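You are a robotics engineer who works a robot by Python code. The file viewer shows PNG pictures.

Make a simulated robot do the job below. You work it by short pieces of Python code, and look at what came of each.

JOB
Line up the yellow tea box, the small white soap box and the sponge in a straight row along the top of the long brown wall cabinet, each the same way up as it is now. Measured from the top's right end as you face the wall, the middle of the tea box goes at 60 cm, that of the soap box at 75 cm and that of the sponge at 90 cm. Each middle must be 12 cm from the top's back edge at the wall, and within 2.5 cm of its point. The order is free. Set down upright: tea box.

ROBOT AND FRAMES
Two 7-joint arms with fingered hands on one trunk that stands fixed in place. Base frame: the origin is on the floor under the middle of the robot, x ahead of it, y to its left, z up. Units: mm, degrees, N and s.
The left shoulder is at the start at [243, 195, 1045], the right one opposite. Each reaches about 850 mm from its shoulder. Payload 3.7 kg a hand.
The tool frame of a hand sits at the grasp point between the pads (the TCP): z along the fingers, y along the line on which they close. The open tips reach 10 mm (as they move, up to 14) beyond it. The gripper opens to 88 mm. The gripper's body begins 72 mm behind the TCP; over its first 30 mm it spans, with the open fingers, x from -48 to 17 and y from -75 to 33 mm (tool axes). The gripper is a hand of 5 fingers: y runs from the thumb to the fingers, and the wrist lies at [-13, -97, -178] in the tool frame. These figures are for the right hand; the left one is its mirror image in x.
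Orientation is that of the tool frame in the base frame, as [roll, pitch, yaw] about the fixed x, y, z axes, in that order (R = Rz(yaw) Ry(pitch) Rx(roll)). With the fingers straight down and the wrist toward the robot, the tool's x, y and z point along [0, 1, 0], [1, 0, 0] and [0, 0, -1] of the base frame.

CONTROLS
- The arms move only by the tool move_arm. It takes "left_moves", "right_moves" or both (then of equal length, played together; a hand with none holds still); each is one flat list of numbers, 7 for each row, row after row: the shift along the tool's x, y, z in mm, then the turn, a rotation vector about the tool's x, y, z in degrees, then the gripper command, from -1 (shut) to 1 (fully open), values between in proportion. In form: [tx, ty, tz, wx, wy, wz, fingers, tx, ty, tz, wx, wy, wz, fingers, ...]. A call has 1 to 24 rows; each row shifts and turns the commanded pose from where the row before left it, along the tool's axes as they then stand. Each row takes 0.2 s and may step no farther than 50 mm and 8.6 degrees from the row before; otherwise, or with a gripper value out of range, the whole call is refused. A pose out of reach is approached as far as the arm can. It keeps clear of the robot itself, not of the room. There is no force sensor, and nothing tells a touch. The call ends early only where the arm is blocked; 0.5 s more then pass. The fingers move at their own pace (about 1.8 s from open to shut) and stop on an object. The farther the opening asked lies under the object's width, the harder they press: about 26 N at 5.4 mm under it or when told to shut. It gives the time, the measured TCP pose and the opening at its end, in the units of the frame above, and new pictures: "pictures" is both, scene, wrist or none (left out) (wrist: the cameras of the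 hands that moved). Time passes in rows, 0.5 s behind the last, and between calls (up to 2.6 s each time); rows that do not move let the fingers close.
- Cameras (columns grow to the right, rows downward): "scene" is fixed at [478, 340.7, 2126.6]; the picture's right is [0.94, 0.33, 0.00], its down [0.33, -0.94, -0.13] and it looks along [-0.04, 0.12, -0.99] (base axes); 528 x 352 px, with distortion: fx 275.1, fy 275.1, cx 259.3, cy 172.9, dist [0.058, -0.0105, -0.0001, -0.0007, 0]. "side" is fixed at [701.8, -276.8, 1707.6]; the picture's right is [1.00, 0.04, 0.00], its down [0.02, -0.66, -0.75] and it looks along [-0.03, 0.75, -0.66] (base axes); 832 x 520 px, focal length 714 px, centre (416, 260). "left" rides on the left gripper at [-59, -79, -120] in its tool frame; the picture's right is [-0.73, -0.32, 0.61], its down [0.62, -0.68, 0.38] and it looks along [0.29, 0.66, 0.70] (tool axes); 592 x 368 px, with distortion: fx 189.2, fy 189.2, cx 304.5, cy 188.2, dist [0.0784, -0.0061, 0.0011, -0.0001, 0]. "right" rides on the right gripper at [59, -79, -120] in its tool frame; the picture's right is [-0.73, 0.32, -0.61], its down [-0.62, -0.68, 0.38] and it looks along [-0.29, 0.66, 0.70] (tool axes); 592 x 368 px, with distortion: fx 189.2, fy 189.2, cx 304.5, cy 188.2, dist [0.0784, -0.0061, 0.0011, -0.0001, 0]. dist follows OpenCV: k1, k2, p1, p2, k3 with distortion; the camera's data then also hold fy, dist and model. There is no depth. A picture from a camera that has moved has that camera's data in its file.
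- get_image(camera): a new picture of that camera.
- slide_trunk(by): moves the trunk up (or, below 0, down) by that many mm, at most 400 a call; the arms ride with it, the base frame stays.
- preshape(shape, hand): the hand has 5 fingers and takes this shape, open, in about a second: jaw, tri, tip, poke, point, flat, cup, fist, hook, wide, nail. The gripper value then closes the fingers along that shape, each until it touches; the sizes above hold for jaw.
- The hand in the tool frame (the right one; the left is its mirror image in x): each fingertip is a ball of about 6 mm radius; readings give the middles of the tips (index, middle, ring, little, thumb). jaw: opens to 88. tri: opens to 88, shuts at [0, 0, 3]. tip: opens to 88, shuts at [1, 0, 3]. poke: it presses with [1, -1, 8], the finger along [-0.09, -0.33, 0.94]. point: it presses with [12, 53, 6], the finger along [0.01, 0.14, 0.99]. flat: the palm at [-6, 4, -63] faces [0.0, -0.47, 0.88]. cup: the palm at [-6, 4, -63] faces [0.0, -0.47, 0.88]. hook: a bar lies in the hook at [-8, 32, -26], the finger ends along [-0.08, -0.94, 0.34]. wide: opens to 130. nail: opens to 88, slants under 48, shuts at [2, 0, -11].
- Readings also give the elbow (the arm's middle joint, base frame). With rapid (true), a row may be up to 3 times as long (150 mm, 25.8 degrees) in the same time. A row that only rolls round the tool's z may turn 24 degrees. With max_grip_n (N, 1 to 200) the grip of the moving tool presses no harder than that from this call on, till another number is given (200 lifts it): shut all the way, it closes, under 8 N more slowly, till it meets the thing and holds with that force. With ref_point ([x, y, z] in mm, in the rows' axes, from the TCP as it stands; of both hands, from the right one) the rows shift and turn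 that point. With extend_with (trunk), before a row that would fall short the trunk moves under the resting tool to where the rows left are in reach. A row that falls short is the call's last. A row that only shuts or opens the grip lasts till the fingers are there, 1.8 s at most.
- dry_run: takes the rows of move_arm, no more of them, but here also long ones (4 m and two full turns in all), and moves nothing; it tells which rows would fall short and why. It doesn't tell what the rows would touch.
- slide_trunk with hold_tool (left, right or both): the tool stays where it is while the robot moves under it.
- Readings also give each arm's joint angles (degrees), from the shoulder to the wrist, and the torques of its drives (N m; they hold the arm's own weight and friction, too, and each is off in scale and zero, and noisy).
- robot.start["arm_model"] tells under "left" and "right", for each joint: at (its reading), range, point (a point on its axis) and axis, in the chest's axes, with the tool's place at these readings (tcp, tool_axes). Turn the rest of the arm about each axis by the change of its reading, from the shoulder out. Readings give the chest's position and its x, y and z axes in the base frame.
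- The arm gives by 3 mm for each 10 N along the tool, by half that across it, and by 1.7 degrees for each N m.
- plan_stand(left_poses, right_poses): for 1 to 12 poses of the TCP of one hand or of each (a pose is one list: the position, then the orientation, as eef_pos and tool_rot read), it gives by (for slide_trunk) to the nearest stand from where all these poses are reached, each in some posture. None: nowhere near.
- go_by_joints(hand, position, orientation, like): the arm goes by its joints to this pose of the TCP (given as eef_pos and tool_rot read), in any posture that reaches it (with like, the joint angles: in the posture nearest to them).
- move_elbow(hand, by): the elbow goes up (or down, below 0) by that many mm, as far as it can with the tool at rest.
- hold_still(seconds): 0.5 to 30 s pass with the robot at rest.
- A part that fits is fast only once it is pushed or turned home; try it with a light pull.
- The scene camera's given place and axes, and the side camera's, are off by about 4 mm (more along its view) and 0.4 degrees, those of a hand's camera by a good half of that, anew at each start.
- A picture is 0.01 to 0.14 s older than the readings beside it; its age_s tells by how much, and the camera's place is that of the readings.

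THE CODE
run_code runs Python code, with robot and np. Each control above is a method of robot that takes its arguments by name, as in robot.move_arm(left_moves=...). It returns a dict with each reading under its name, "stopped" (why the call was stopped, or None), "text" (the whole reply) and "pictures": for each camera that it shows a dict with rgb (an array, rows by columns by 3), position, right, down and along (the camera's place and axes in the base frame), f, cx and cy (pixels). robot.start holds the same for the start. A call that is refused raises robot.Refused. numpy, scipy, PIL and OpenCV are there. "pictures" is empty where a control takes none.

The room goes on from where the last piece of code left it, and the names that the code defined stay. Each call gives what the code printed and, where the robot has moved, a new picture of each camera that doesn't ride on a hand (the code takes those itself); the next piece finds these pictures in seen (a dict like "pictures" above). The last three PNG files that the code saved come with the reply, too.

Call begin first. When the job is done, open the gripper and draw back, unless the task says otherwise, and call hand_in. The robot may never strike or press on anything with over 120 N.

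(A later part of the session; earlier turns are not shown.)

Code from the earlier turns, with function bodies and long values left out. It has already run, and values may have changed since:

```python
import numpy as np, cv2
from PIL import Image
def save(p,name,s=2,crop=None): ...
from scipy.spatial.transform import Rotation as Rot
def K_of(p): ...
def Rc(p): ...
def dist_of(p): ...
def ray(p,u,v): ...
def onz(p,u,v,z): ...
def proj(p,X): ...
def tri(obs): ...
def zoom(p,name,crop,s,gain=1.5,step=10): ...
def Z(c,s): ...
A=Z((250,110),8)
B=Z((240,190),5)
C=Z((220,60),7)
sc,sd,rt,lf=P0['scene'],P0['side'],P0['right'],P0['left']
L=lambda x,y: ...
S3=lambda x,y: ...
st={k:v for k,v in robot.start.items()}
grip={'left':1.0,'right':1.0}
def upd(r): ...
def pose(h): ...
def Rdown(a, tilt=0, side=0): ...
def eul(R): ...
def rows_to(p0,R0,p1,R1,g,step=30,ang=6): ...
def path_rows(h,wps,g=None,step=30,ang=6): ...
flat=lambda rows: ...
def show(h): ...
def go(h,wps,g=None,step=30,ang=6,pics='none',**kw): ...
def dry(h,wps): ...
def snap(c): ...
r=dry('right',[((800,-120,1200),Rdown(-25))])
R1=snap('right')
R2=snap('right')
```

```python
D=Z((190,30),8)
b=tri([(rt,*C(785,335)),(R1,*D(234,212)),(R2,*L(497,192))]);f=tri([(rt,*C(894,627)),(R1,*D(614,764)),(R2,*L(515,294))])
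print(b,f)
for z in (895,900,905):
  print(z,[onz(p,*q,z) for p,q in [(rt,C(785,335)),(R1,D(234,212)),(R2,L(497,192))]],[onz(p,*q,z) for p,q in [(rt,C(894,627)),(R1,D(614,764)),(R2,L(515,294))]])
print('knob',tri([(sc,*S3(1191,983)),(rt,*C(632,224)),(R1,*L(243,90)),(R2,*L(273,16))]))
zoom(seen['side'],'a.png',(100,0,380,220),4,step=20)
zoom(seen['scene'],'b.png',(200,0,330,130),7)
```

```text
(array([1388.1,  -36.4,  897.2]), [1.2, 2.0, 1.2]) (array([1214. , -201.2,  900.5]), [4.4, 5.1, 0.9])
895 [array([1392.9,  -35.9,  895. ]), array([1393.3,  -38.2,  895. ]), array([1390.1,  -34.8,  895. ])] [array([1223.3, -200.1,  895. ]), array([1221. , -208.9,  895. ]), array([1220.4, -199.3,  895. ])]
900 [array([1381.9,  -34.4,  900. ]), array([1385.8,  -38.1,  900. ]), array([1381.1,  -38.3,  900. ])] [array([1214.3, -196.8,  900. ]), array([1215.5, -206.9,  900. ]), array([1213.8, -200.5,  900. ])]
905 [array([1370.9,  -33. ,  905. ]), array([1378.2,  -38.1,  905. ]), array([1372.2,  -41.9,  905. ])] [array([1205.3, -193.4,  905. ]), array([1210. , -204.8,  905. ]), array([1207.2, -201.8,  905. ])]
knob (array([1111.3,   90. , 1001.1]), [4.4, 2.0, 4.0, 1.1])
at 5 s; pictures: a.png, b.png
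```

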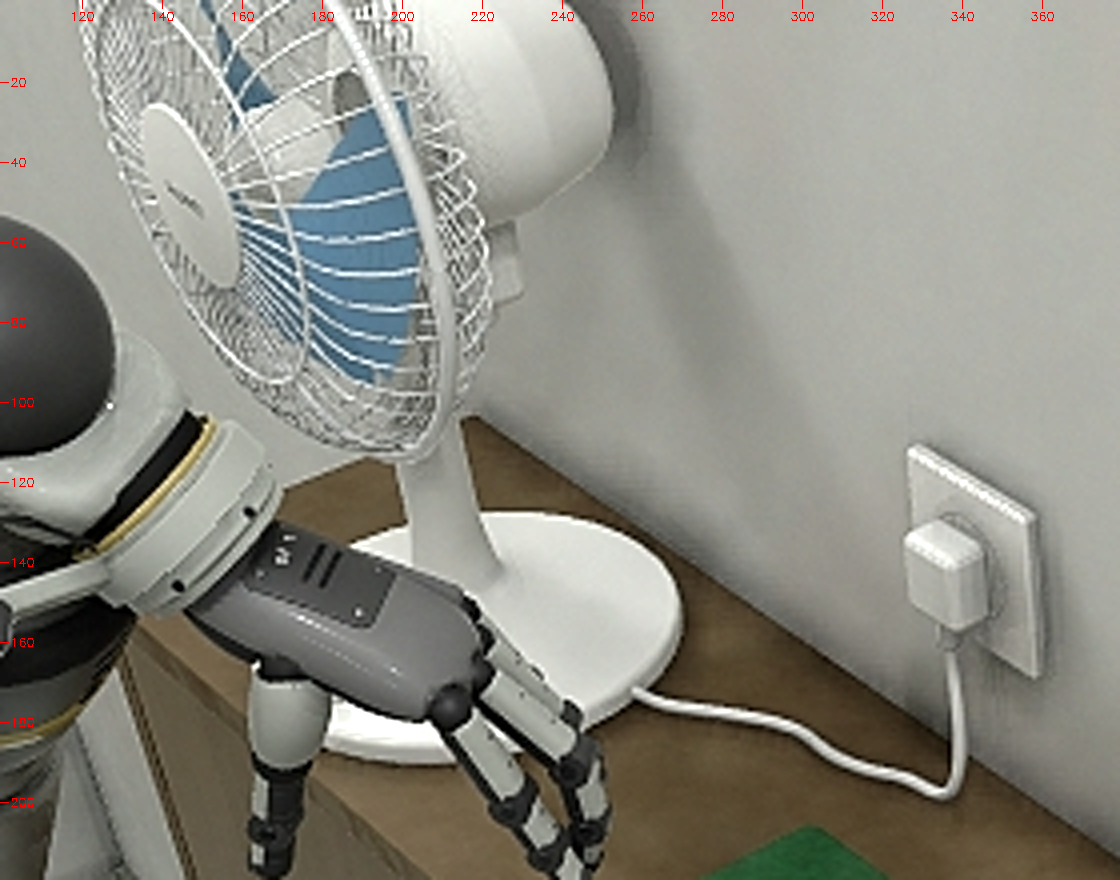

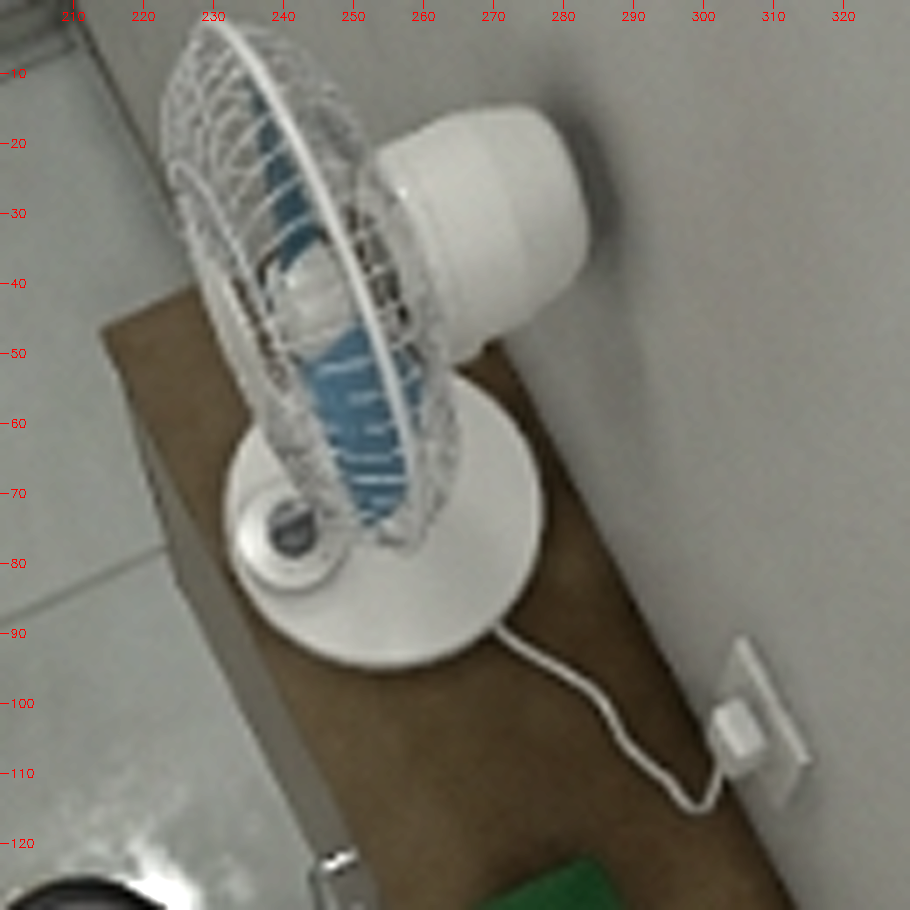

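```python
O=np.array([1385,-34.]);es=np.array([-1,1])/2**.5;ed=np.array([-1,-1])/2**.5
def W(s,d,z): return np.array([*(O+s*es+d*ed),z])
def SD(X): X=np.array(X);return np.array([(X[:2]-O)@es,(X[:2]-O)@ed,X[2]])
E=Z((100,0),4);F=Z((200,0),7)
print('fan base',SD(onz(sc,*F(383,515),920)),SD(onz(sc,*F(480,635),920)))
print('fan badge',SD(tri([(sc,*F(225,340)),(sd,*E(190,197))])[0]))
print('plug',SD(tri([(sc,*F(735,735)),(sd,*E(940,545))])[0]))
for n,X in [('tea',(699,399,980)),('soap',(638.4,562,932)),('sponge',(448.3,686.7,931))]: print(n,SD(X))
AM=robot.start['arm_model']
def fk(h,q,chest=None):
    m=AM[h];T=np.eye(4);pts=[]
    Cp=np.array(st['chest position'] if chest is None else chest[0]);Ca=np.array(st['chest axes'] if chest is None else chest[1]).T
    for i in range(7):
        p=np.array(m['point'][i]);a=np.array(m['axis'][i]);a=a/np.linalg.norm(a)
        pts.append(T[:3,:3]@p+T[:3,3])
        R=Rot.from_rotvec(a*(q[i]-m['at'][i]),degrees=True).as_matrix();M=np.eye(4);M[:3,:3]=R;M[:3,3]=p-R@p;T=T@M
    tcp=T[:3,:3]@np.array(m['tcp'])+T[:3,3];Rt=T[:3,:3]@np.array(m['tool_axes']).T
    return Cp+Ca@tcp,Ca@Rt,[Cp+Ca@p for p in pts]
print(fk('right',st['right_joint angles']))
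for a in (-54,):
    dry('left',[((600,400,1130),Rdown(a)),((699,399,1060),Rdown(a)),((699,399,930),Rdown(a)),((699,399,1000),Rdown(a)),(W(600,120,1000),Rdown(-45)),(W(600,120,930),Rdown(-45))])
dry('left',[((600,500,1130),Rdown(-35)),((638,562,1060),Rdown(-35)),((638,562,915),Rdown(-35)),((638,562,1000),Rdown(-35)),(W(750,120,1000),Rdown(-45)),(W(750,120,915),Rdown(-45))])
dry('left',[((448,687,1060),Rdown(-44)),((448,687,915),Rdown(-44)),((448,687,1000),Rdown(-44)),(W(900,120,1000),Rdown(-45)),(W(900,120,915),Rdown(-45))])
```

```text
fan base [1472.1  127.8  920. ] [1370.8  106.4  920. ]
fan badge [1475.5  208.4 1169.2]
plug [1202.8   24.7 1042.6]
tea [791.3 178.9 980. ]
soap [949.4 106.5 932. ]
sponge [1172.   152.7  931. ]
(array([ 849. , -335.2, 1151.9]), array([[-0.2,  1. ,  0.2],
       [ 1. ,  0.2,  0. ],
       [-0. ,  0.2, -1. ]]), [array([ 242.3, -125.9, 1044.5]), array([ 242.3, -195.9, 1044.5]), array([ 302.6, -269. , 1075.9]), array([ 462.2, -419.3, 1160.2]), array([ 551.9, -422.3, 1210.4]), array([ 726.7, -367.4, 1310.6]), array([ 766.3, -361. , 1273. ])])
every row is in reach
left fingertips at the last pose, as now bent (base frame): [[908.0, 266.0, 928.0], [918.0, 275.0, 927.0], [928.0, 285.0, 930.0], [936.0, 296.0, 946.0], [841.0, 340.0, 929.0]]
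every row is in reach
left fingertips at the last pose, as now bent (base frame): [[802.0, 372.0, 913.0], [812.0, 381.0, 912.0], [822.0, 391.0, 915.0], [830.0, 402.0, 931.0], [735.0, 446.0, 914.0]]
left hand would fall short: row 1 (row 1: joint 1, 3, 6 at its end (1 is at the shoulder); short by 24.0 mm and 4.0 degrees; another posture of the arm reaches the last pose; with extend_with the robot looks for a place from which the rows are in reach)
left fingertips at the last pose, as now bent (base frame): [[696.0, 478.0, 913.0], [706.0, 488.0, 912.0], [716.0, 498.0, 915.0], [724.0, 508.0, 931.0], [629.0, 552.0, 914.0]]
at 5 s; pictures: scene, side
```

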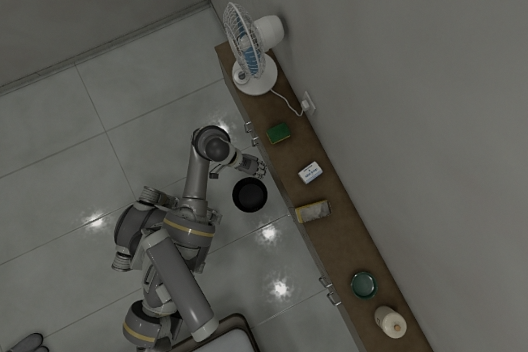

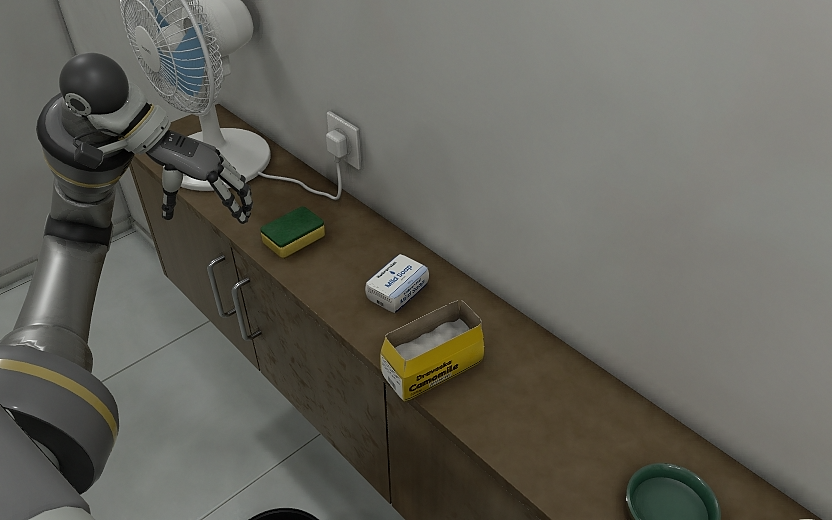

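```python
upd(robot.hold_still(seconds=0.5));show('left')
s_=snap('side')
def tool_on(p,u,v,h,x=0):
    t,R=pose(h);o,d=ray(p,u,v);o=R.T@(o-t);d=R.T@d;return o+d*(x-o[0])/d[0]
t,R=pose('left')
crop=(140,120,280,240);S=8
im=cv2.resize(s_['rgb'][crop[1]:crop[3],crop[0]:crop[2]],None,fx=S,fy=S,interpolation=cv2.INTER_CUBIC)
im=np.clip(im*1.5,0,255).astype(np.uint8).copy()
for y in range(-60,61,20):
    for z in range(-100,21,20):
        q=(proj(s_,t+R@np.array([-5,y,z]))[0]-crop[:2]+.5)*S
        cv2.circle(im,tuple(int(a) for a in q),3,(255,0,0),-1);cv2.putText(im,f'{y},{z}',(int(q[0])+4,int(q[1])),0,.4,(255,255,0),1)
Image.fromarray(im).save('a.png')
```

```text
left pos [395.4, 448.4, 1130.1] rot [180.0, 0.0, 90.1] open 87.5 q [-25.8, 73.9, 135.1, 118.6, 109.9, -115.2, 18.5] elbow [168.9, 520.5, 1034.7] chest [229.7, -0.1, 1058.2] stopped None
at 6 s; pictures: scene, side, a.png
```

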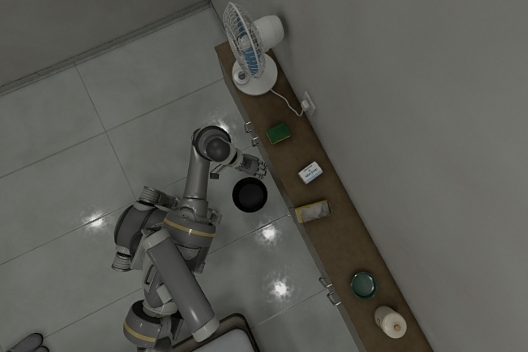

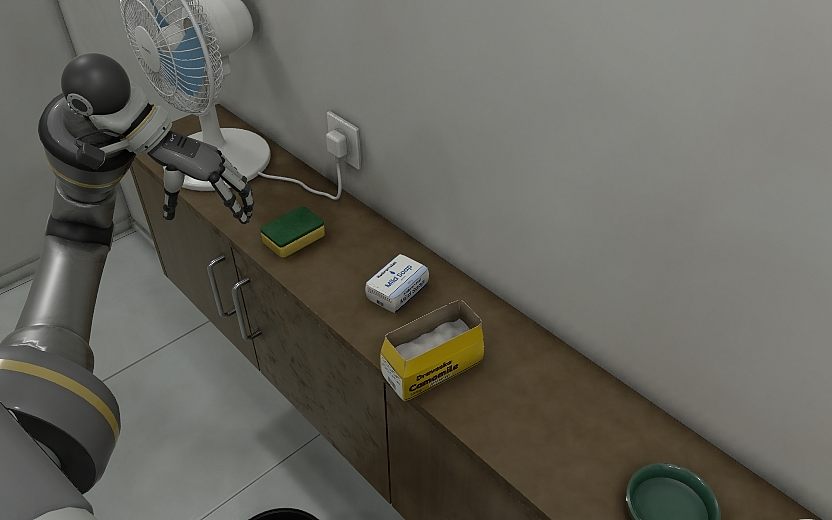

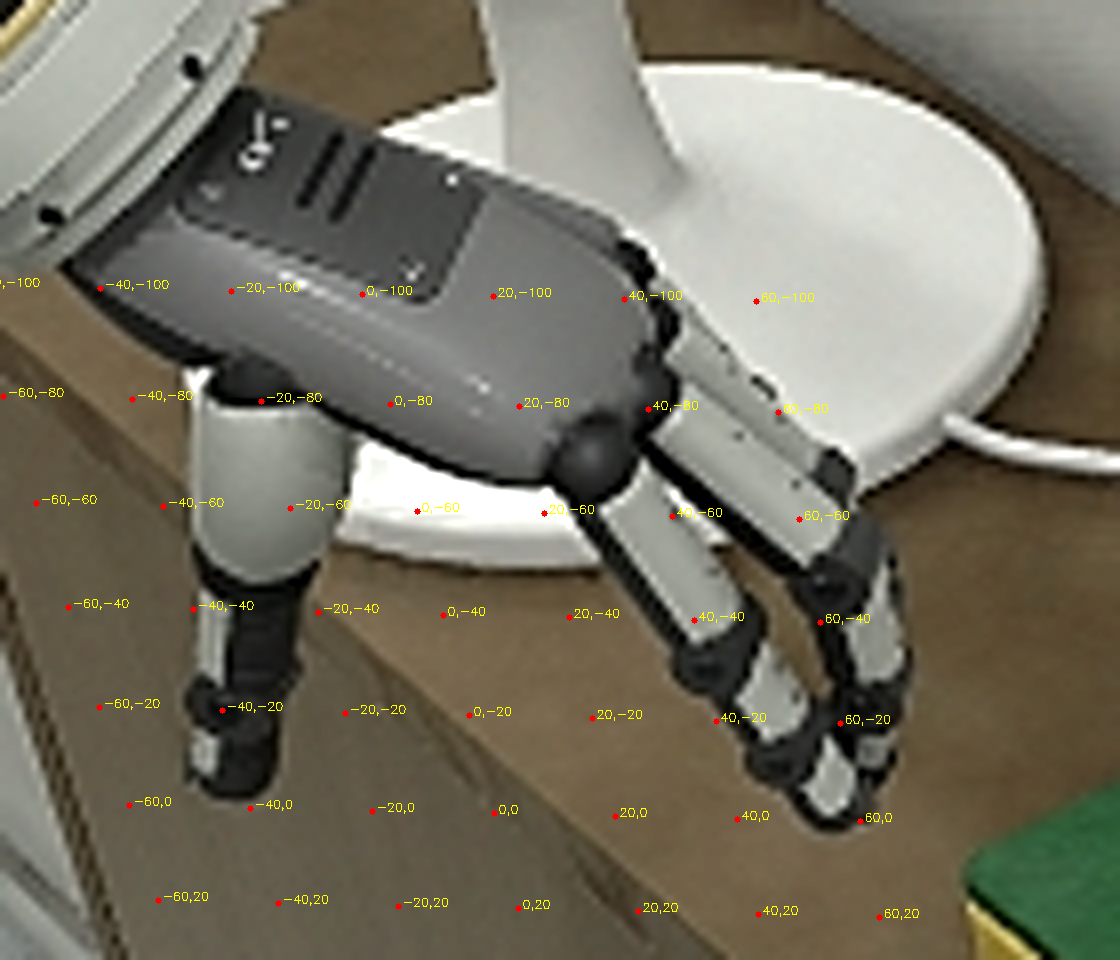

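```python
go('left',[((560,400,1130),Rdown(-40)),((660,420,1100),Rdown(-54))])
L1=snap('left');save(L1,'l1.png',2)
go('left',[((699,399,1040),Rdown(-54))])
L2=snap('left');save(L2,'l2.png',2)
```

```text
left pos [660.1, 420.9, 1102.9] rot [179.9, 0.3, 35.7] open 87.5 q [-32.2, 108.9, 112.0, 76.8, 114.0, -100.2, -36.8] elbow [369.3, 501.1, 1093.0] chest [229.2, 0.0, 1058.4] stopped None
left pos [697.2, 398.1, 1038.0] rot [180.0, -0.2, 36.3] open 87.5 q [-43.0, 109.7, 112.3, 80.3, 111.8, -89.4, -37.9] elbow [376.1, 498.7, 1073.8] chest [224.8, -0.2, 1059.8] stopped None
at 9 s; pictures: scene, side, l1.png, l2.png
```

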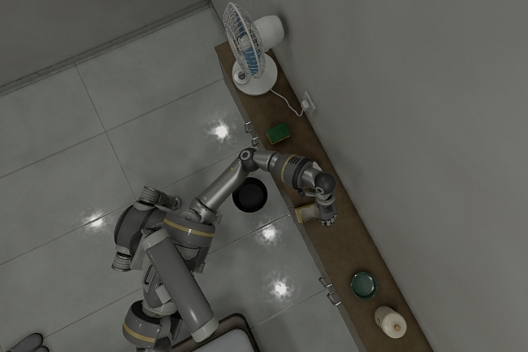

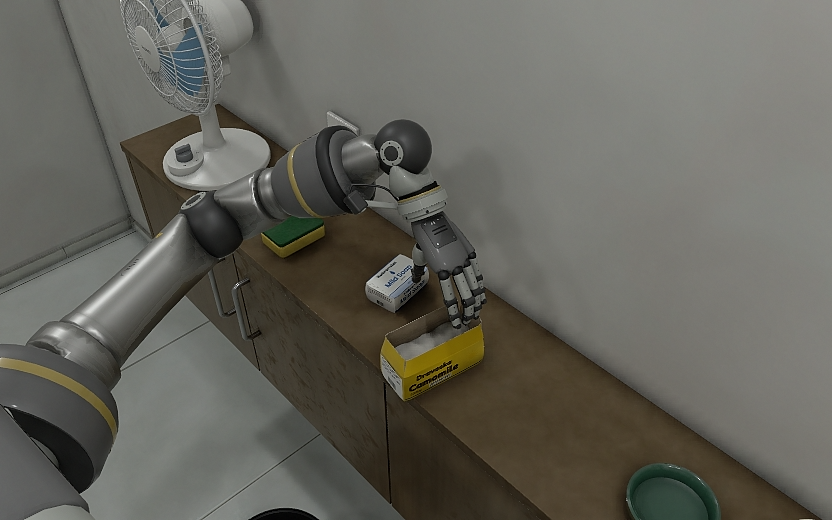

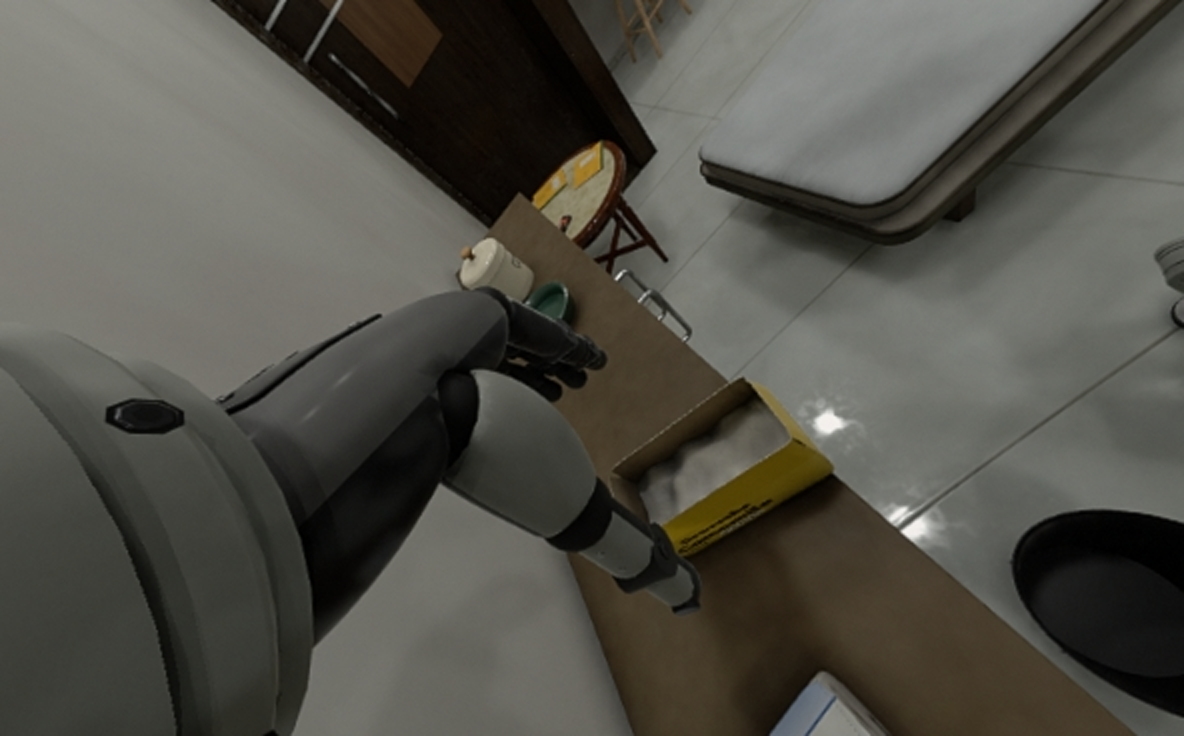

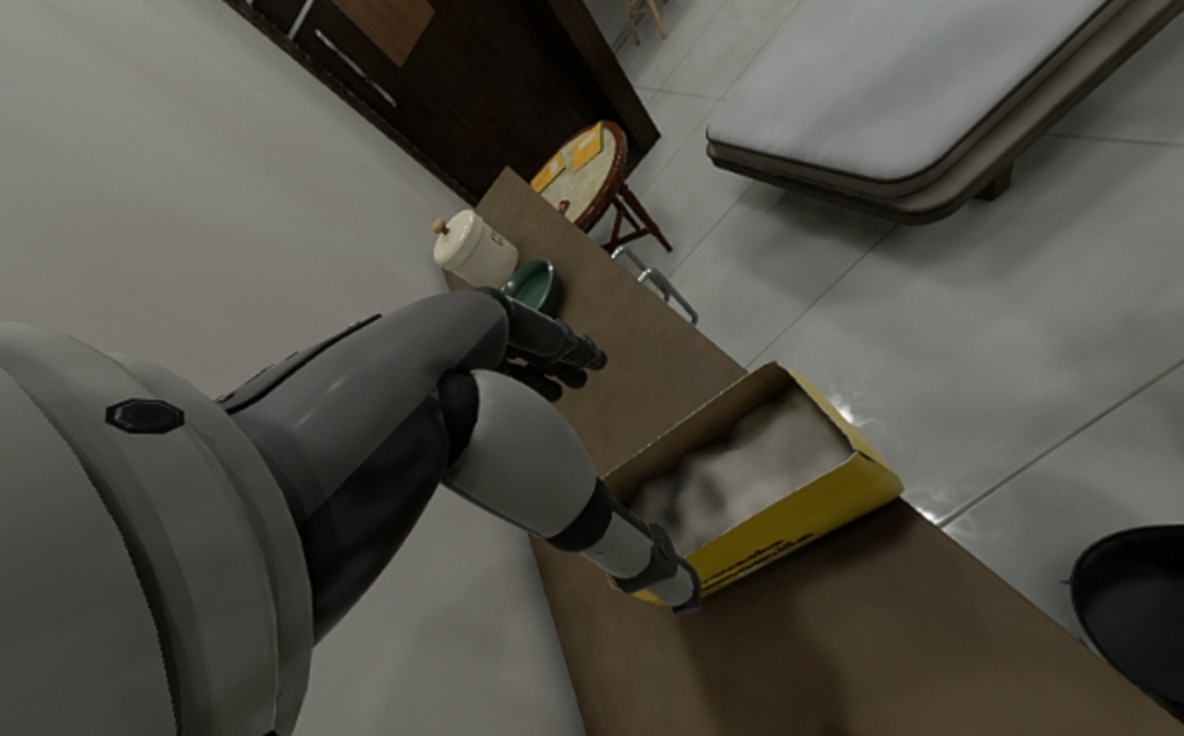

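```python
print('front-left top',tri([(L1,*L(796,440)),(L2,*L(856,452)),(lf,*L(680,266))]))
print('front-right top',tri([(L1,*L(745,378)),(L2,*L(774,361)),(lf,*L(696,218))]))
print('back-right top',tri([(L1,*L(612,471)),(lf,*L(612,227))]))
print('front-left bottom',tri([(L1,*L(833,470)),(L2,*L(903,491)),(lf,*L(713,309))]))
print('cab corner',tri([(L1,*L(520,193)),(L2,*L(507,166)),(R1,*D(614,764)),(R2,*L(515,294))]))
for p,qs in [(L1,[(520,193),(726,378),(1130,730),(570,565),(634,730)]),(L2,[(507,166),(745,368),(1180,722),(532,545),(586,730)])]:
    print([SD(onz(p,*L(*q),900)) for q in qs])
zoom(L2,'a.png',(280,160,470,320),6,step=20)
zoom(L1,'b.png',(280,160,470,320),6,step=20)
```

```text
front-left top (array([627. , 380.2, 978.9]), [1.9, 0.4, 1.5])
front-right top (array([655.9, 338.8, 986.4]), [2.2, 0.2, 2.0])
back-right top (array([753. , 409.2, 991.4]), [0.8, 0.8])
front-left bottom (array([620.3, 381.1, 902.8]), [1.8, 1.5, 0.4])
cab corner (array([1203.5, -202.8,  908.6]), [2.3, 2.4, 1.7, 0.7])
[array([-10.5, 246.4, 900. ]), array([716. , 245.1, 900. ]), array([977.2, 243.2, 900. ]), array([740.5,   0.8, 900. ]), array([872.4,   3.1, 900. ])]
[array([-23.9, 250.7, 900. ]), array([717. , 247.3, 900. ]), array([924.2, 245.2, 900. ]), array([691. ,   4.5, 900. ]), array([822.2,   3.7, 900. ])]
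at 9 s; pictures: a.png, b.png
```

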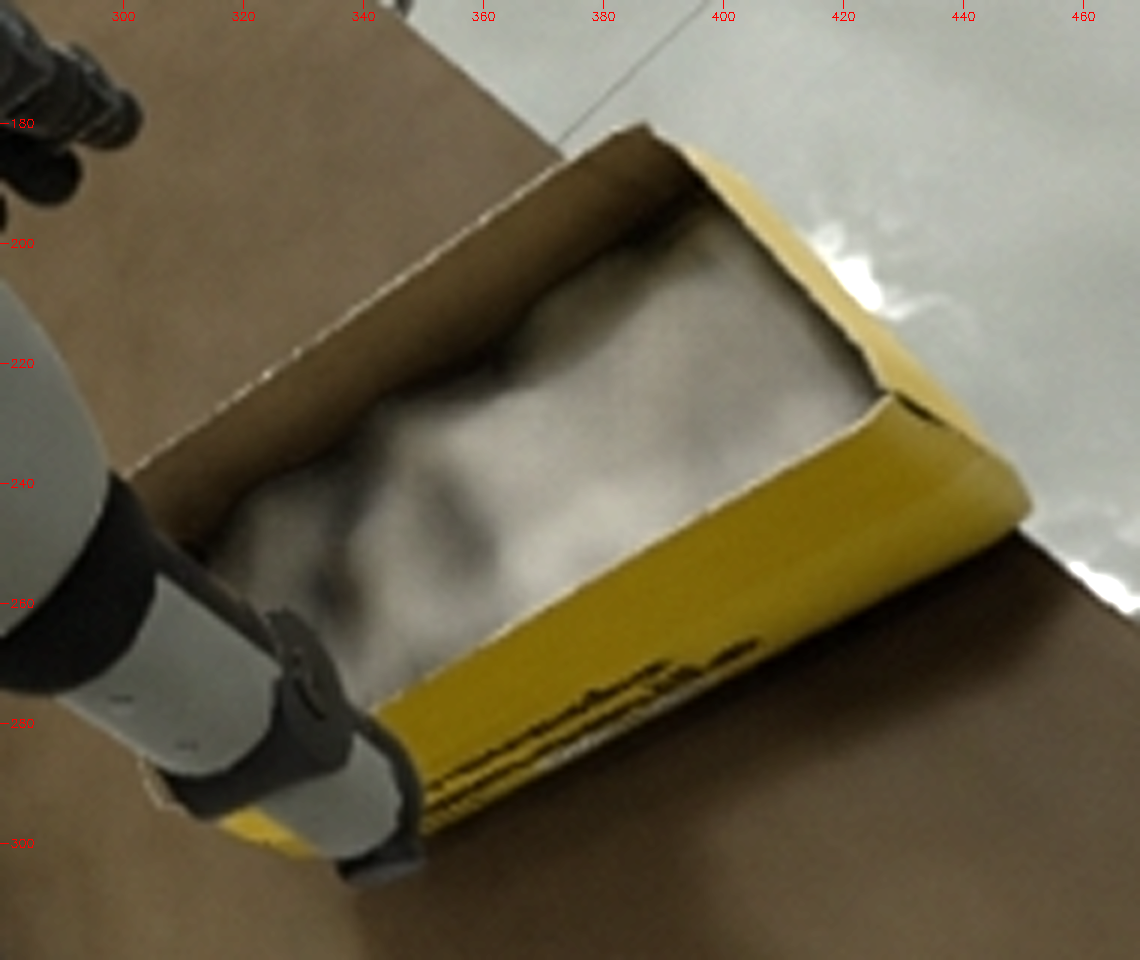

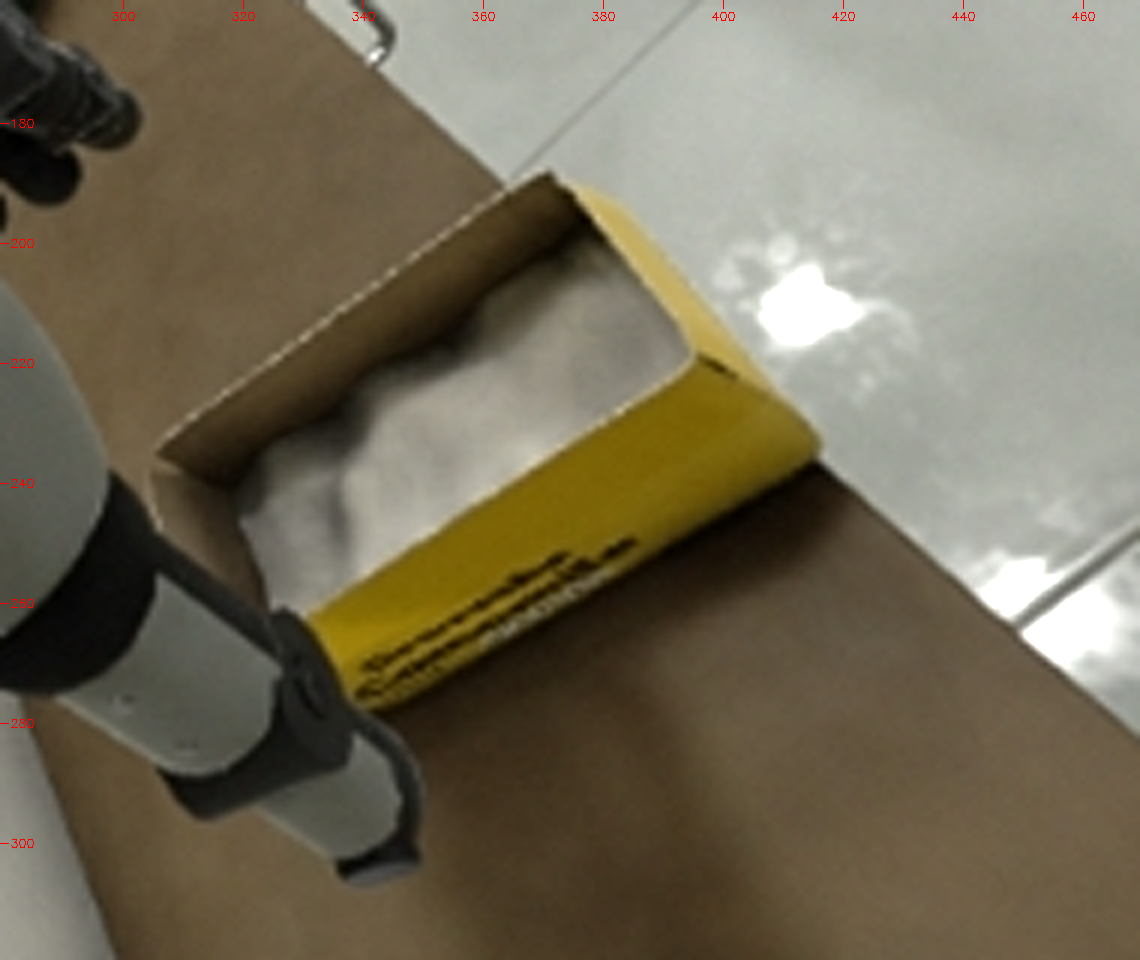

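```python
from scipy.optimize import least_squares
G=Z((280,160),6);H=Z((140,120),8)
cams=['scene','side','left','right']
def adj(p,c):
    q=dict(p);M=Rc(p);q['position']=p['position']+M.T@c[:3]
    M2=Rot.from_rotvec(c[3:],degrees=True).as_matrix().T@M
    q['right'],q['down'],q['along']=M2;return q
pts={ # free points
 'knob':[('scene',sc,S3(1191,983)),('right',rt,C(632,224)),('right',R1,L(243,90)),('right',R2,L(273,16)),('left',L1,L(467,253)),('left',L2,L(441,226))],
 'tFL':[('side',sd,B(728,727)),('left',lf,L(680,266)),('left',L1,G(695,355)),('left',L2,G(888,393)),('right',rt,L(19,90))],
 'tFR':[('side',sd,B(828,855)),('left',lf,L(696,218)),('left',L1,G(552,172)),('left',L2,G(645,123)),('right',rt,L(162,142))],
 'tBR':[('side',sd,B(1210,655)),('left',lf,L(612,227)),('left',L1,G(157,455)),('right',rt,L(196,38))],
 'tBL':[('side',sd,B(1098,547)),('left',lf,L(597,264)),('left',L2,G(160,805))],
 'bFR':[('side',sd,B(822,1056)),('right',rt,L(183,221)),('left',lf,L(733,263))],
 'bFL':[('left',L1,G(818,452)),('left',L2,G(1030,515)),('left',lf,L(713,309))],
 'gap':[('side',sd,B(722,962)),('right',rt,L(58,206)),('left',lf,L(718,322))],
 's1':[('scene',sc,A(386,508)),('side',sd,B(632,463))],'s2':[('scene',sc,A(518,408)),('side',sd,B(803,320))],
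 's3':[('scene',sc,A(583,490)),('side',sd,B(940,388))],'s4':[('scene',sc,A(452,594)),('side',sd,B(770,543))],
 'p1':[('scene',sc,A(128,168)),('side',sd,B(98,195))],'p2':[('scene',sc,A(275,92)),('side',sd,B(315,76))],
 'p3':[('scene',sc,A(328,195)),('side',sd,B(427,160))],'p4':[('scene',sc,A(180,268)),('side',sd,B(203,284))],
}
corners={'BR':[('right',rt,C(785,335)),('right',R1,D(234,212)),('right',R2,L(497,192))],
 'FR':[('right',rt,C(894,627)),('right',R1,D(614,764)),('right',R2,L(515,294)),('left',L1,L(520,193)),('left',L2,L(507,166))],
 'FL':[('scene',sc,F(100,330)),('side',sd,(120.3,143.5))],'BL':[('side',sd,E(476,416))]}
back=[('scene',sc,S3(*q)) for q in [(1000,500),(1200,885),(1296,1050)]]+[('scene',sc,A(*q)) for q in [(440,30),(600,340),(798,705)]]+[('side',sd,B(*q)) for q in [(530,5),(900,262),(1345,570)]]+[('right',rt,C(2,27)),('right',rt,C(400,195)),('right',R1,D(2,190)),('left',L1,G(22,700)),('left',L1,G(115,958)),('left',L2,L(532,545)),('left',L2,L(586,730))]
front=[('side',sd,B(*q)) for q in [(2,288),(380,612),(690,890),(980,1145)]]+[('right',rt,C(2,482)),('right',rt,C(400,552)),('right',R1,D(2,918)),('left',L1,G(308,2)),('left',L1,G(505,185)),('left',L1,G(1138,738)),('left',L1,L(1130,730)),('left',L2,G(562,155)),('left',L2,G(1138,622)),('left',L2,L(1180,722))]
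t0=np.array([395.4,448.4,1130.1]);R0_=Rdown(0)
known=[('side',s_,H(830,800),t0+R0_@np.array([-4.8,49.2,2.0])),('side',s_,H(232,765),t0+R0_@np.array([0.2,-50.2,1.1]))]
names=list(pts)
def cabW(c,s,d):
    a=np.radians(c[2]);e=np.array([np.cos(a),np.sin(a)]);n=np.array([-e[1],e[0]]);return np.array([*(c[:2]+s*e+d*n),c[3]])
def res(x):
    co={k:x[6*i:6*i+6] for i,k in enumerate(cams)};c=x[24:30];r=[]
    cache={}
    def ap(k,p):
        if id(p) not in cache: cache[id(p)]=adj(p,co[k])
        return cache[id(p)]
    for k in cams:
        f=1 if k in('scene','side') else .55
        r+=list(co[k]/(f*np.array([3,3,5,.3,.3,.3])))
    for i,n in enumerate(names):
        for k,p,uv in pts[n]: r+=list((proj(ap(k,p),x[30+3*i:33+3*i])[0]-uv)/.8)
    cs={'BR':(0,0),'FR':(0,c[4]),'FL':(c[5],c[4]),'BL':(c[5],0)}
    for n in corners:
        for k,p,uv in corners[n]: r+=list((proj(ap(k,p),cabW(c,*cs[n]))[0]-uv)/.7)
    for obs,d in((back,0),(front,c[4])):
        for k,p,uv in obs:
            o,v=ray(ap(k,p),*uv);n=np.cross(cabW(c,0,d)-o,cabW(c,1000,d)-o);n/=np.linalg.norm(n);r.append(n@v*p['f']/.7)
    for k,p,uv,X in known: r+=list((proj(ap(k,p),X)[0]-uv)/1.0)
    return np.array(r)
x0=np.r_[np.zeros(24),1385,-34,135,900,237,1680,np.concatenate([tri([(p,*uv) for k,p,uv in pts[n]])[0] for n in names])]
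sol=least_squares(res,x0,loss='soft_l1');x=sol.x
np.set_printoptions(precision=2)
print('rms',np.sqrt(np.mean(sol.fun**2)),np.abs(sol.fun).max())
CO={k:x[6*i:6*i+6] for i,k in enumerate(cams)};print(CO);cab=x[24:30];print(cab,np.sqrt(np.diag(np.linalg.inv(sol.jac.T@sol.jac)))[24:30])
PT={n:x[30+3*i:33+3*i] for i,n in enumerate(names)}
for n in names:print(n,PT[n])
```

```text
rms 0.7559343205984158 3.407923759409144
{'scene': array([-0.89,  0.96, -0.68, -0.28, -0.14,  0.24]), 'side': array([-1.84,  2.35,  0.79, -0.19, -0.22,  0.26]), 'left': array([-0.1 ,  1.47,  4.3 ,  0.01,  0.14, -0.26]), 'right': array([ 0.85,  4.24, -2.22, -0.03,  0.14, -0.01])}
[1378.62  -40.3   134.89  901.14  236.68 1672.58] [3.08 2.03 0.12 2.67 1.38 6.8 ]
knob [1104.52   83.08 1004.43]
tFL [628.85 381.1  981.7 ]
tFR [658.9  337.39 980.95]
tBR [761.43 408.65 980.04]
tBL [731.09 451.18 984.4 ]
bFR [656.17 332.55 901.57]
bFL [621.58 380.98 901.21]
gap [622.99 387.71 873.63]
s1 [587.15 530.96 938.02]
s2 [636.79 607.2  932.3 ]
s3 [682.85 575.08 932.47]
s4 [632.72 497.2  937.72]
p1 [390.67 666.43 931.34]
p2 [455.28 733.87 932.83]
p3 [501.6  687.63 932.39]
p4 [435.08 621.83 930.32]
at 9 s; pictures: none, as the robot has not moved
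```

```python
def mark(p,k,Xs,crop,S,name,gain=1.5,both=True):
    im=cv2.resize(p['rgb'][crop[1]:crop[3],crop[0]:crop[2]],None,fx=S,fy=S,interpolation=cv2.INTER_CUBIC)
    im=np.clip(im*gain,0,255).astype(np.uint8).copy()
    for pp,col in ((p,(255,0,0)),(adj(p,CO[k]),(0,255,0)))[(0 if both else 1):]:
        for X,rad in Xs:
            q=(proj(pp,X)[0]-crop[:2]+.5)*S;dd=np.linalg.norm(X-pp['position'])
            cv2.circle(im,tuple(int(round(a)) for a in q),max(2,int(rad*pp['f']/dd*S)),col,1)
    if name: Image.fromarray(im).save(name)
    return im
t,R=pose('left')
Xs=[(t+R@np.array(f),6) for f in st['left_fingertips']]+[(t+R@np.array([13,-97,-178]),30)]
S2=snap('side');C2=snap('scene');t2,R2_=t,R
mark(S2,'side',Xs,(350,105,510,340),4,'a.png')
mark(C2,'scene',Xs,(290,160,350,235),12,'b.png')
mark(L2,'left',Xs[:5],(250,150,370,320),6,'c.png',gain=2.2)
```

```text
at 9 s; pictures: a.png, b.png, c.png
```

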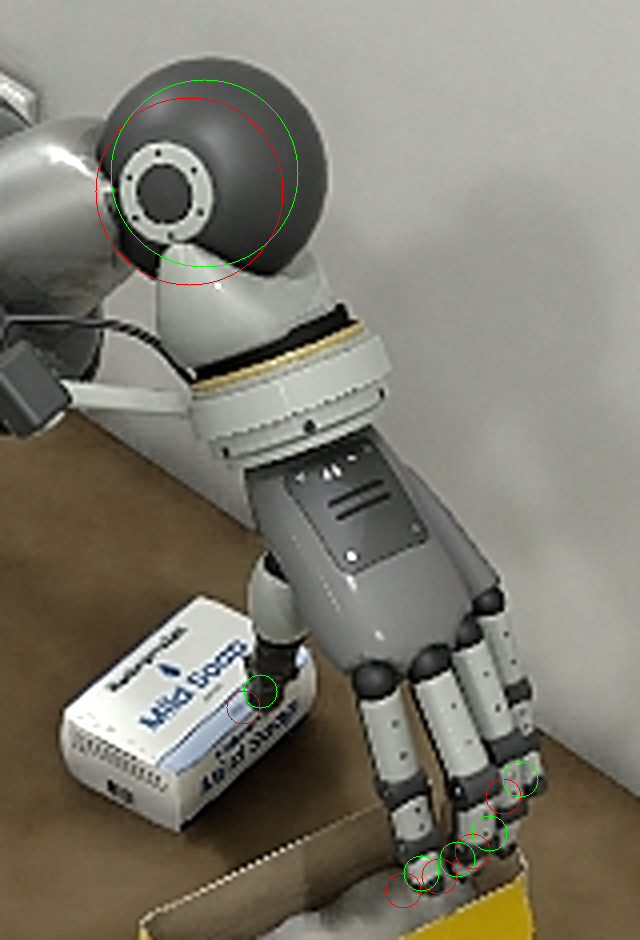

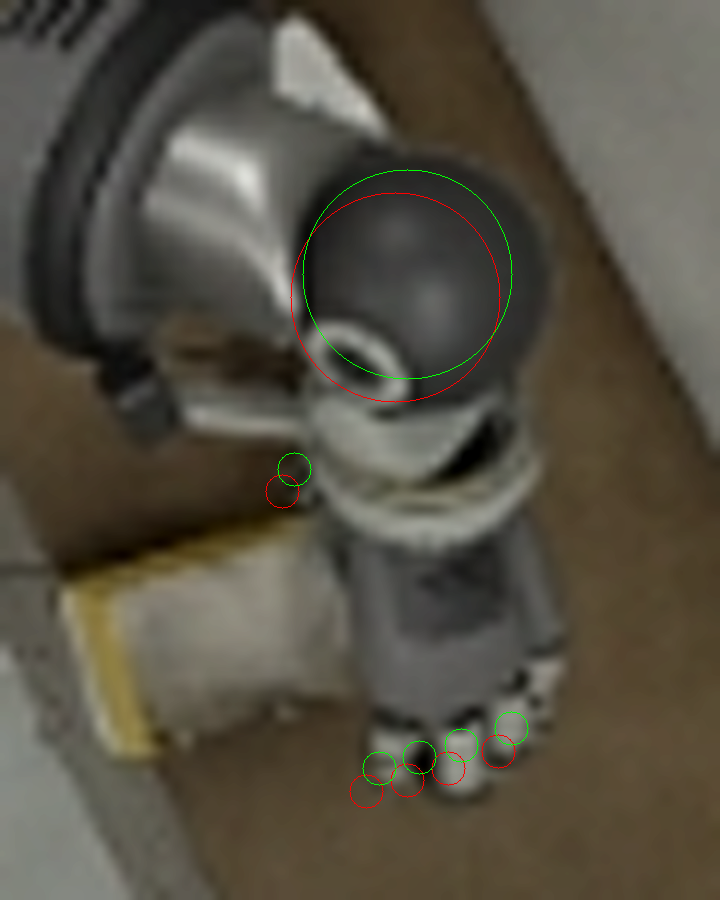

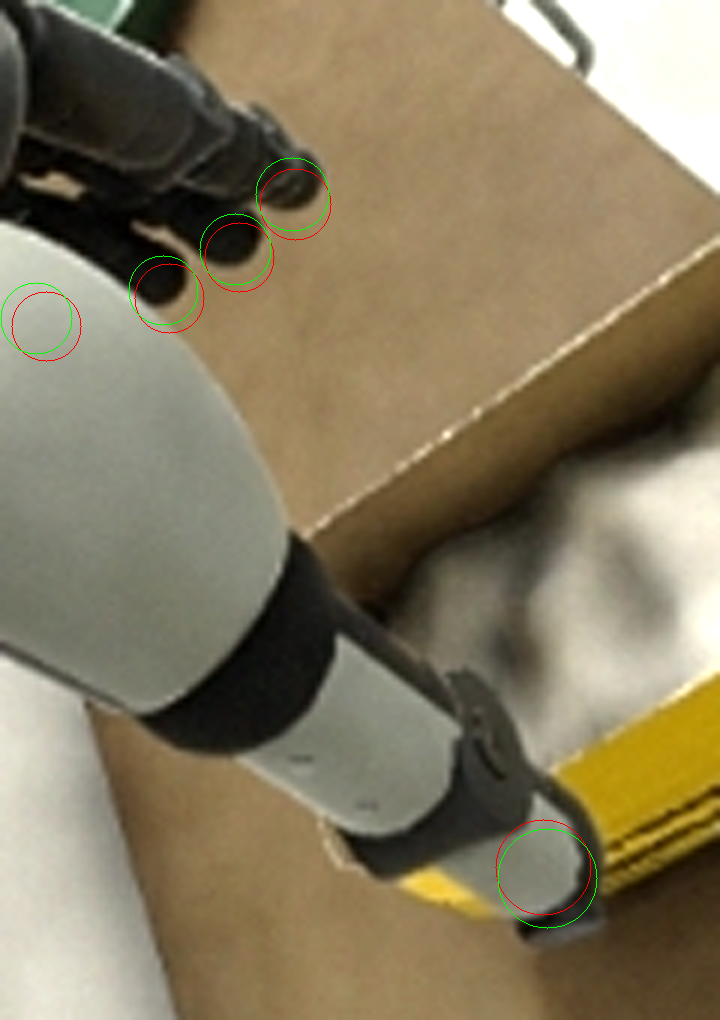

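```python
I=Z((350,105),4);J=Z((290,160),12);Kk=Z((250,150),6)
known+=[('side',S2,I(214,171),Xs[5][0]),('side',S2,I(422,872),Xs[0][0]),('side',S2,I(262,690),Xs[4][0]),('scene',C2,J(425,280),Xs[5][0]),
 ('left',L2,Kk(289,178),Xs[0][0]),('left',L2,Kk(228,236),Xs[1][0]),('left',L2,Kk(159,275),Xs[2][0]),('left',L2,Kk(550,872),Xs[4][0])]
sol=least_squares(res,x,loss='soft_l1');x=sol.x
print('rms',np.sqrt(np.mean(sol.fun**2)),sol.fun[-20:])
CO={k:x[6*i:6*i+6] for i,k in enumerate(cams)};print(CO);cab=x[24:30];print(cab,np.sqrt(np.diag(np.linalg.inv(sol.jac.T@sol.jac)))[24:30])
PT={n:x[30+3*i:33+3*i] for i,n in enumerate(names)}
O=cab[:2].copy();a=np.radians(cab[2]);es=np.array([np.cos(a),np.sin(a)]);ed=np.array([-es[1],es[0]]);ZT=cab[3]
for n in names:print(n,PT[n],SD(PT[n]))
for g in (['tFL','tBL','tBR','tFR'],['s1','s2','s3','s4'],['p1','p2','p3','p4']):
    Q=np.array([PT[n] for n in g]);l=(Q[1]+Q[2]-Q[0]-Q[3])/2;w=(Q[3]+Q[2]-Q[0]-Q[1])/2
    print(Q.mean(0),SD(Q.mean(0)),'len',np.linalg.norm(l),np.degrees(np.arctan2(l[1],l[0])),'w',np.linalg.norm(w),np.degrees(np.arctan2(w[1],w[0])))
```

```text
rms 0.7841901467043556 [-0.17 -0.01  0.05  0.03 -2.17  0.31 -0.1   0.08 -0.32  0.   -1.34 -0.19
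 -0.    0.88  0.53  0.39 -0.07  0.81 -1.03 -0.78]
{'scene': array([-1.59,  0.57, -0.28, -0.25, -0.12,  0.22]), 'side': array([-2.11,  2.37,  1.59, -0.2 , -0.22,  0.22]), 'left': array([ 0.21,  3.25,  5.61,  0.03,  0.19, -0.35]), 'right': array([ 0.38,  4.28, -1.79, -0.05,  0.08, -0.03])}
[1379.81  -39.56  134.92  899.07  236.89 1675.42] [2.68 1.77 0.11 1.76 1.22 5.83]
knob [1104.85   83.92 1002.9 ] [ 281.59  107.51 1002.9 ]
tFL [629.12 382.12 980.52] [828.66 233.82 980.52]
tFR [659.16 338.44 979.5 ] [776.52 243.4  979.5 ]
tBR [761.34 409.55 978.45] [754.72 120.83 978.45]
tBL [730.84 451.97 983.36] [806.29 112.47 983.36]
bFR [655.96 333.34 900.21] [775.16 249.27 900.21]
bFL [622.07 381.64 898.61] [833.29 239.15 898.61]
gap [622.7  388.52 872.26] [837.72 233.85 872.26]
s1 [586.66 532.34 936.3 ] [965.01 157.82 936.3 ]
s2 [636.33 608.71 930.57] [984.01  68.73 930.57]
s3 [682.46 576.55 930.78] [928.67  58.77 930.78]
s4 [632.31 498.55 936.03] [908.85 149.36 936.03]
p1 [389.84 667.99 929.42] [1200.04  201.41  929.42]
p2 [454.51 735.56 930.92] [1202.23  107.91  930.92]
p3 [500.91 689.24 930.53] [1136.66  107.75  930.53]
p4 [434.34 623.32 928.45] [1136.99  201.44  928.45]
[695.12 395.52 980.46] [791.55 177.63 980.46] len 123.94594611087327 34.65694657589248 w 52.70785559507416 -54.89418912216499
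[634.44 554.04 933.42] [946.64 108.67 933.42] len 92.07875685505007 57.110560861357456 w 56.50783981834176 -35.7020157619914
[444.9  679.03 929.83] [1168.98  154.63  929.83] len 93.61527847696989 45.48814576885792 w 64.31164892910289 -45.02093855075255
at 9 s; pictures: none, as the robot has not moved
```

```python
Rv=Rdown(0,0,0)
Rv=Rot.from_euler('x',-40,degrees=True).as_matrix()@Rv
print(Rv)
dry('left',[((660,380,1120),Rdown(-40)),((640,280,1120),Rv)])
```

```text
[[ 0.    1.    0.  ]
 [ 0.77  0.   -0.64]
 [-0.64  0.   -0.77]]
every row is in reach
left fingertips at the last pose, as now bent (base frame): [[691.0, 274.0, 1121.0], [692.0, 284.0, 1112.0], [692.0, 297.0, 1105.0], [690.0, 317.0, 1109.0], [592.0, 279.0, 1119.0]]
at 9 s; pictures: scene, side
```

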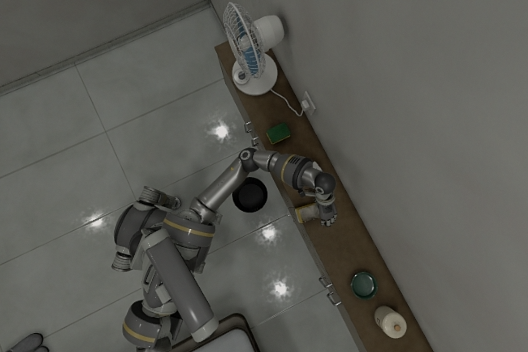

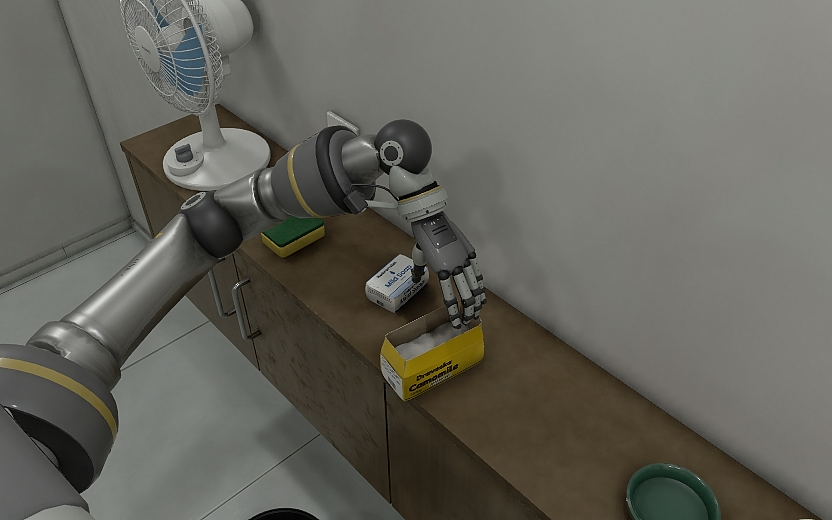

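```python
go('left',[((680,390,1120),Rdown(-50)),((660,240,1170),Rv)])
def setg(h,g,n=1,**kw):
    grip[h]=g;r=upd(robot.move_arm(**{h+'_moves':[0,0,0,0,0,0,g]*n},**kw));show(h);print(st[h+'_fingertips']);return r
def profile(name):
    p=adj(snap('side'),CO['side']);t,R=pose('left');c=proj(p,t+R@np.array([0,0,-45]))[0].astype(int)
    crop=(c[0]-75,c[1]-65,c[0]+75,c[1]+65);S=7
    im=cv2.resize(p['rgb'][crop[1]:crop[3],crop[0]:crop[2]],None,fx=S,fy=S,interpolation=cv2.INTER_CUBIC)
    im=np.clip(im*1.6,0,255).astype(np.uint8).copy()
    for y in range(-60,61,10):
        for z in range(-80,11,10):
            q=(proj(p,t+R@np.array([-5,y,z]))[0]-crop[:2]+.5)*S
            cv2.circle(im,tuple(int(a) for a in q),2,(255,0,0),-1)
            if y%20==0 and z%20==0: cv2.putText(im,f'{y},{z}',(int(q[0])+4,int(q[1])),0,.4,(255,255,0),1)
    Image.fromarray(im).save(name)
profile('a.png')
setg('left',56/44-1,3)
profile('b.png')
```

```text
left pos [662.5, 240.0, 1171.1] rot [-179.8, 39.8, 90.1] open 87.5 q [-30.1, 109.9, 113.3, 103.4, 108.4, -75.7, 55.0] elbow [368.8, 498.4, 1106.3] chest [225.1, -0.3, 1059.4] stopped None
left pos [662.5, 239.9, 1171.1] rot [-179.7, 39.7, 90.1] open 56.1 q [-30.1, 110.0, 113.3, 103.4, 108.5, -75.7, 54.9] elbow [371.0, 497.7, 1102.0] chest [225.3, -0.3, 1059.4] stopped None
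[[-4.8, 34.1, 2.5], [8.2, 34.0, 3.1], [22.6, 34.6, 0.4], [35.3, 36.2, -9.6], [0.2, -34.1, 2.4]]
at 14 s; pictures: scene, side, a.png, b.png
```

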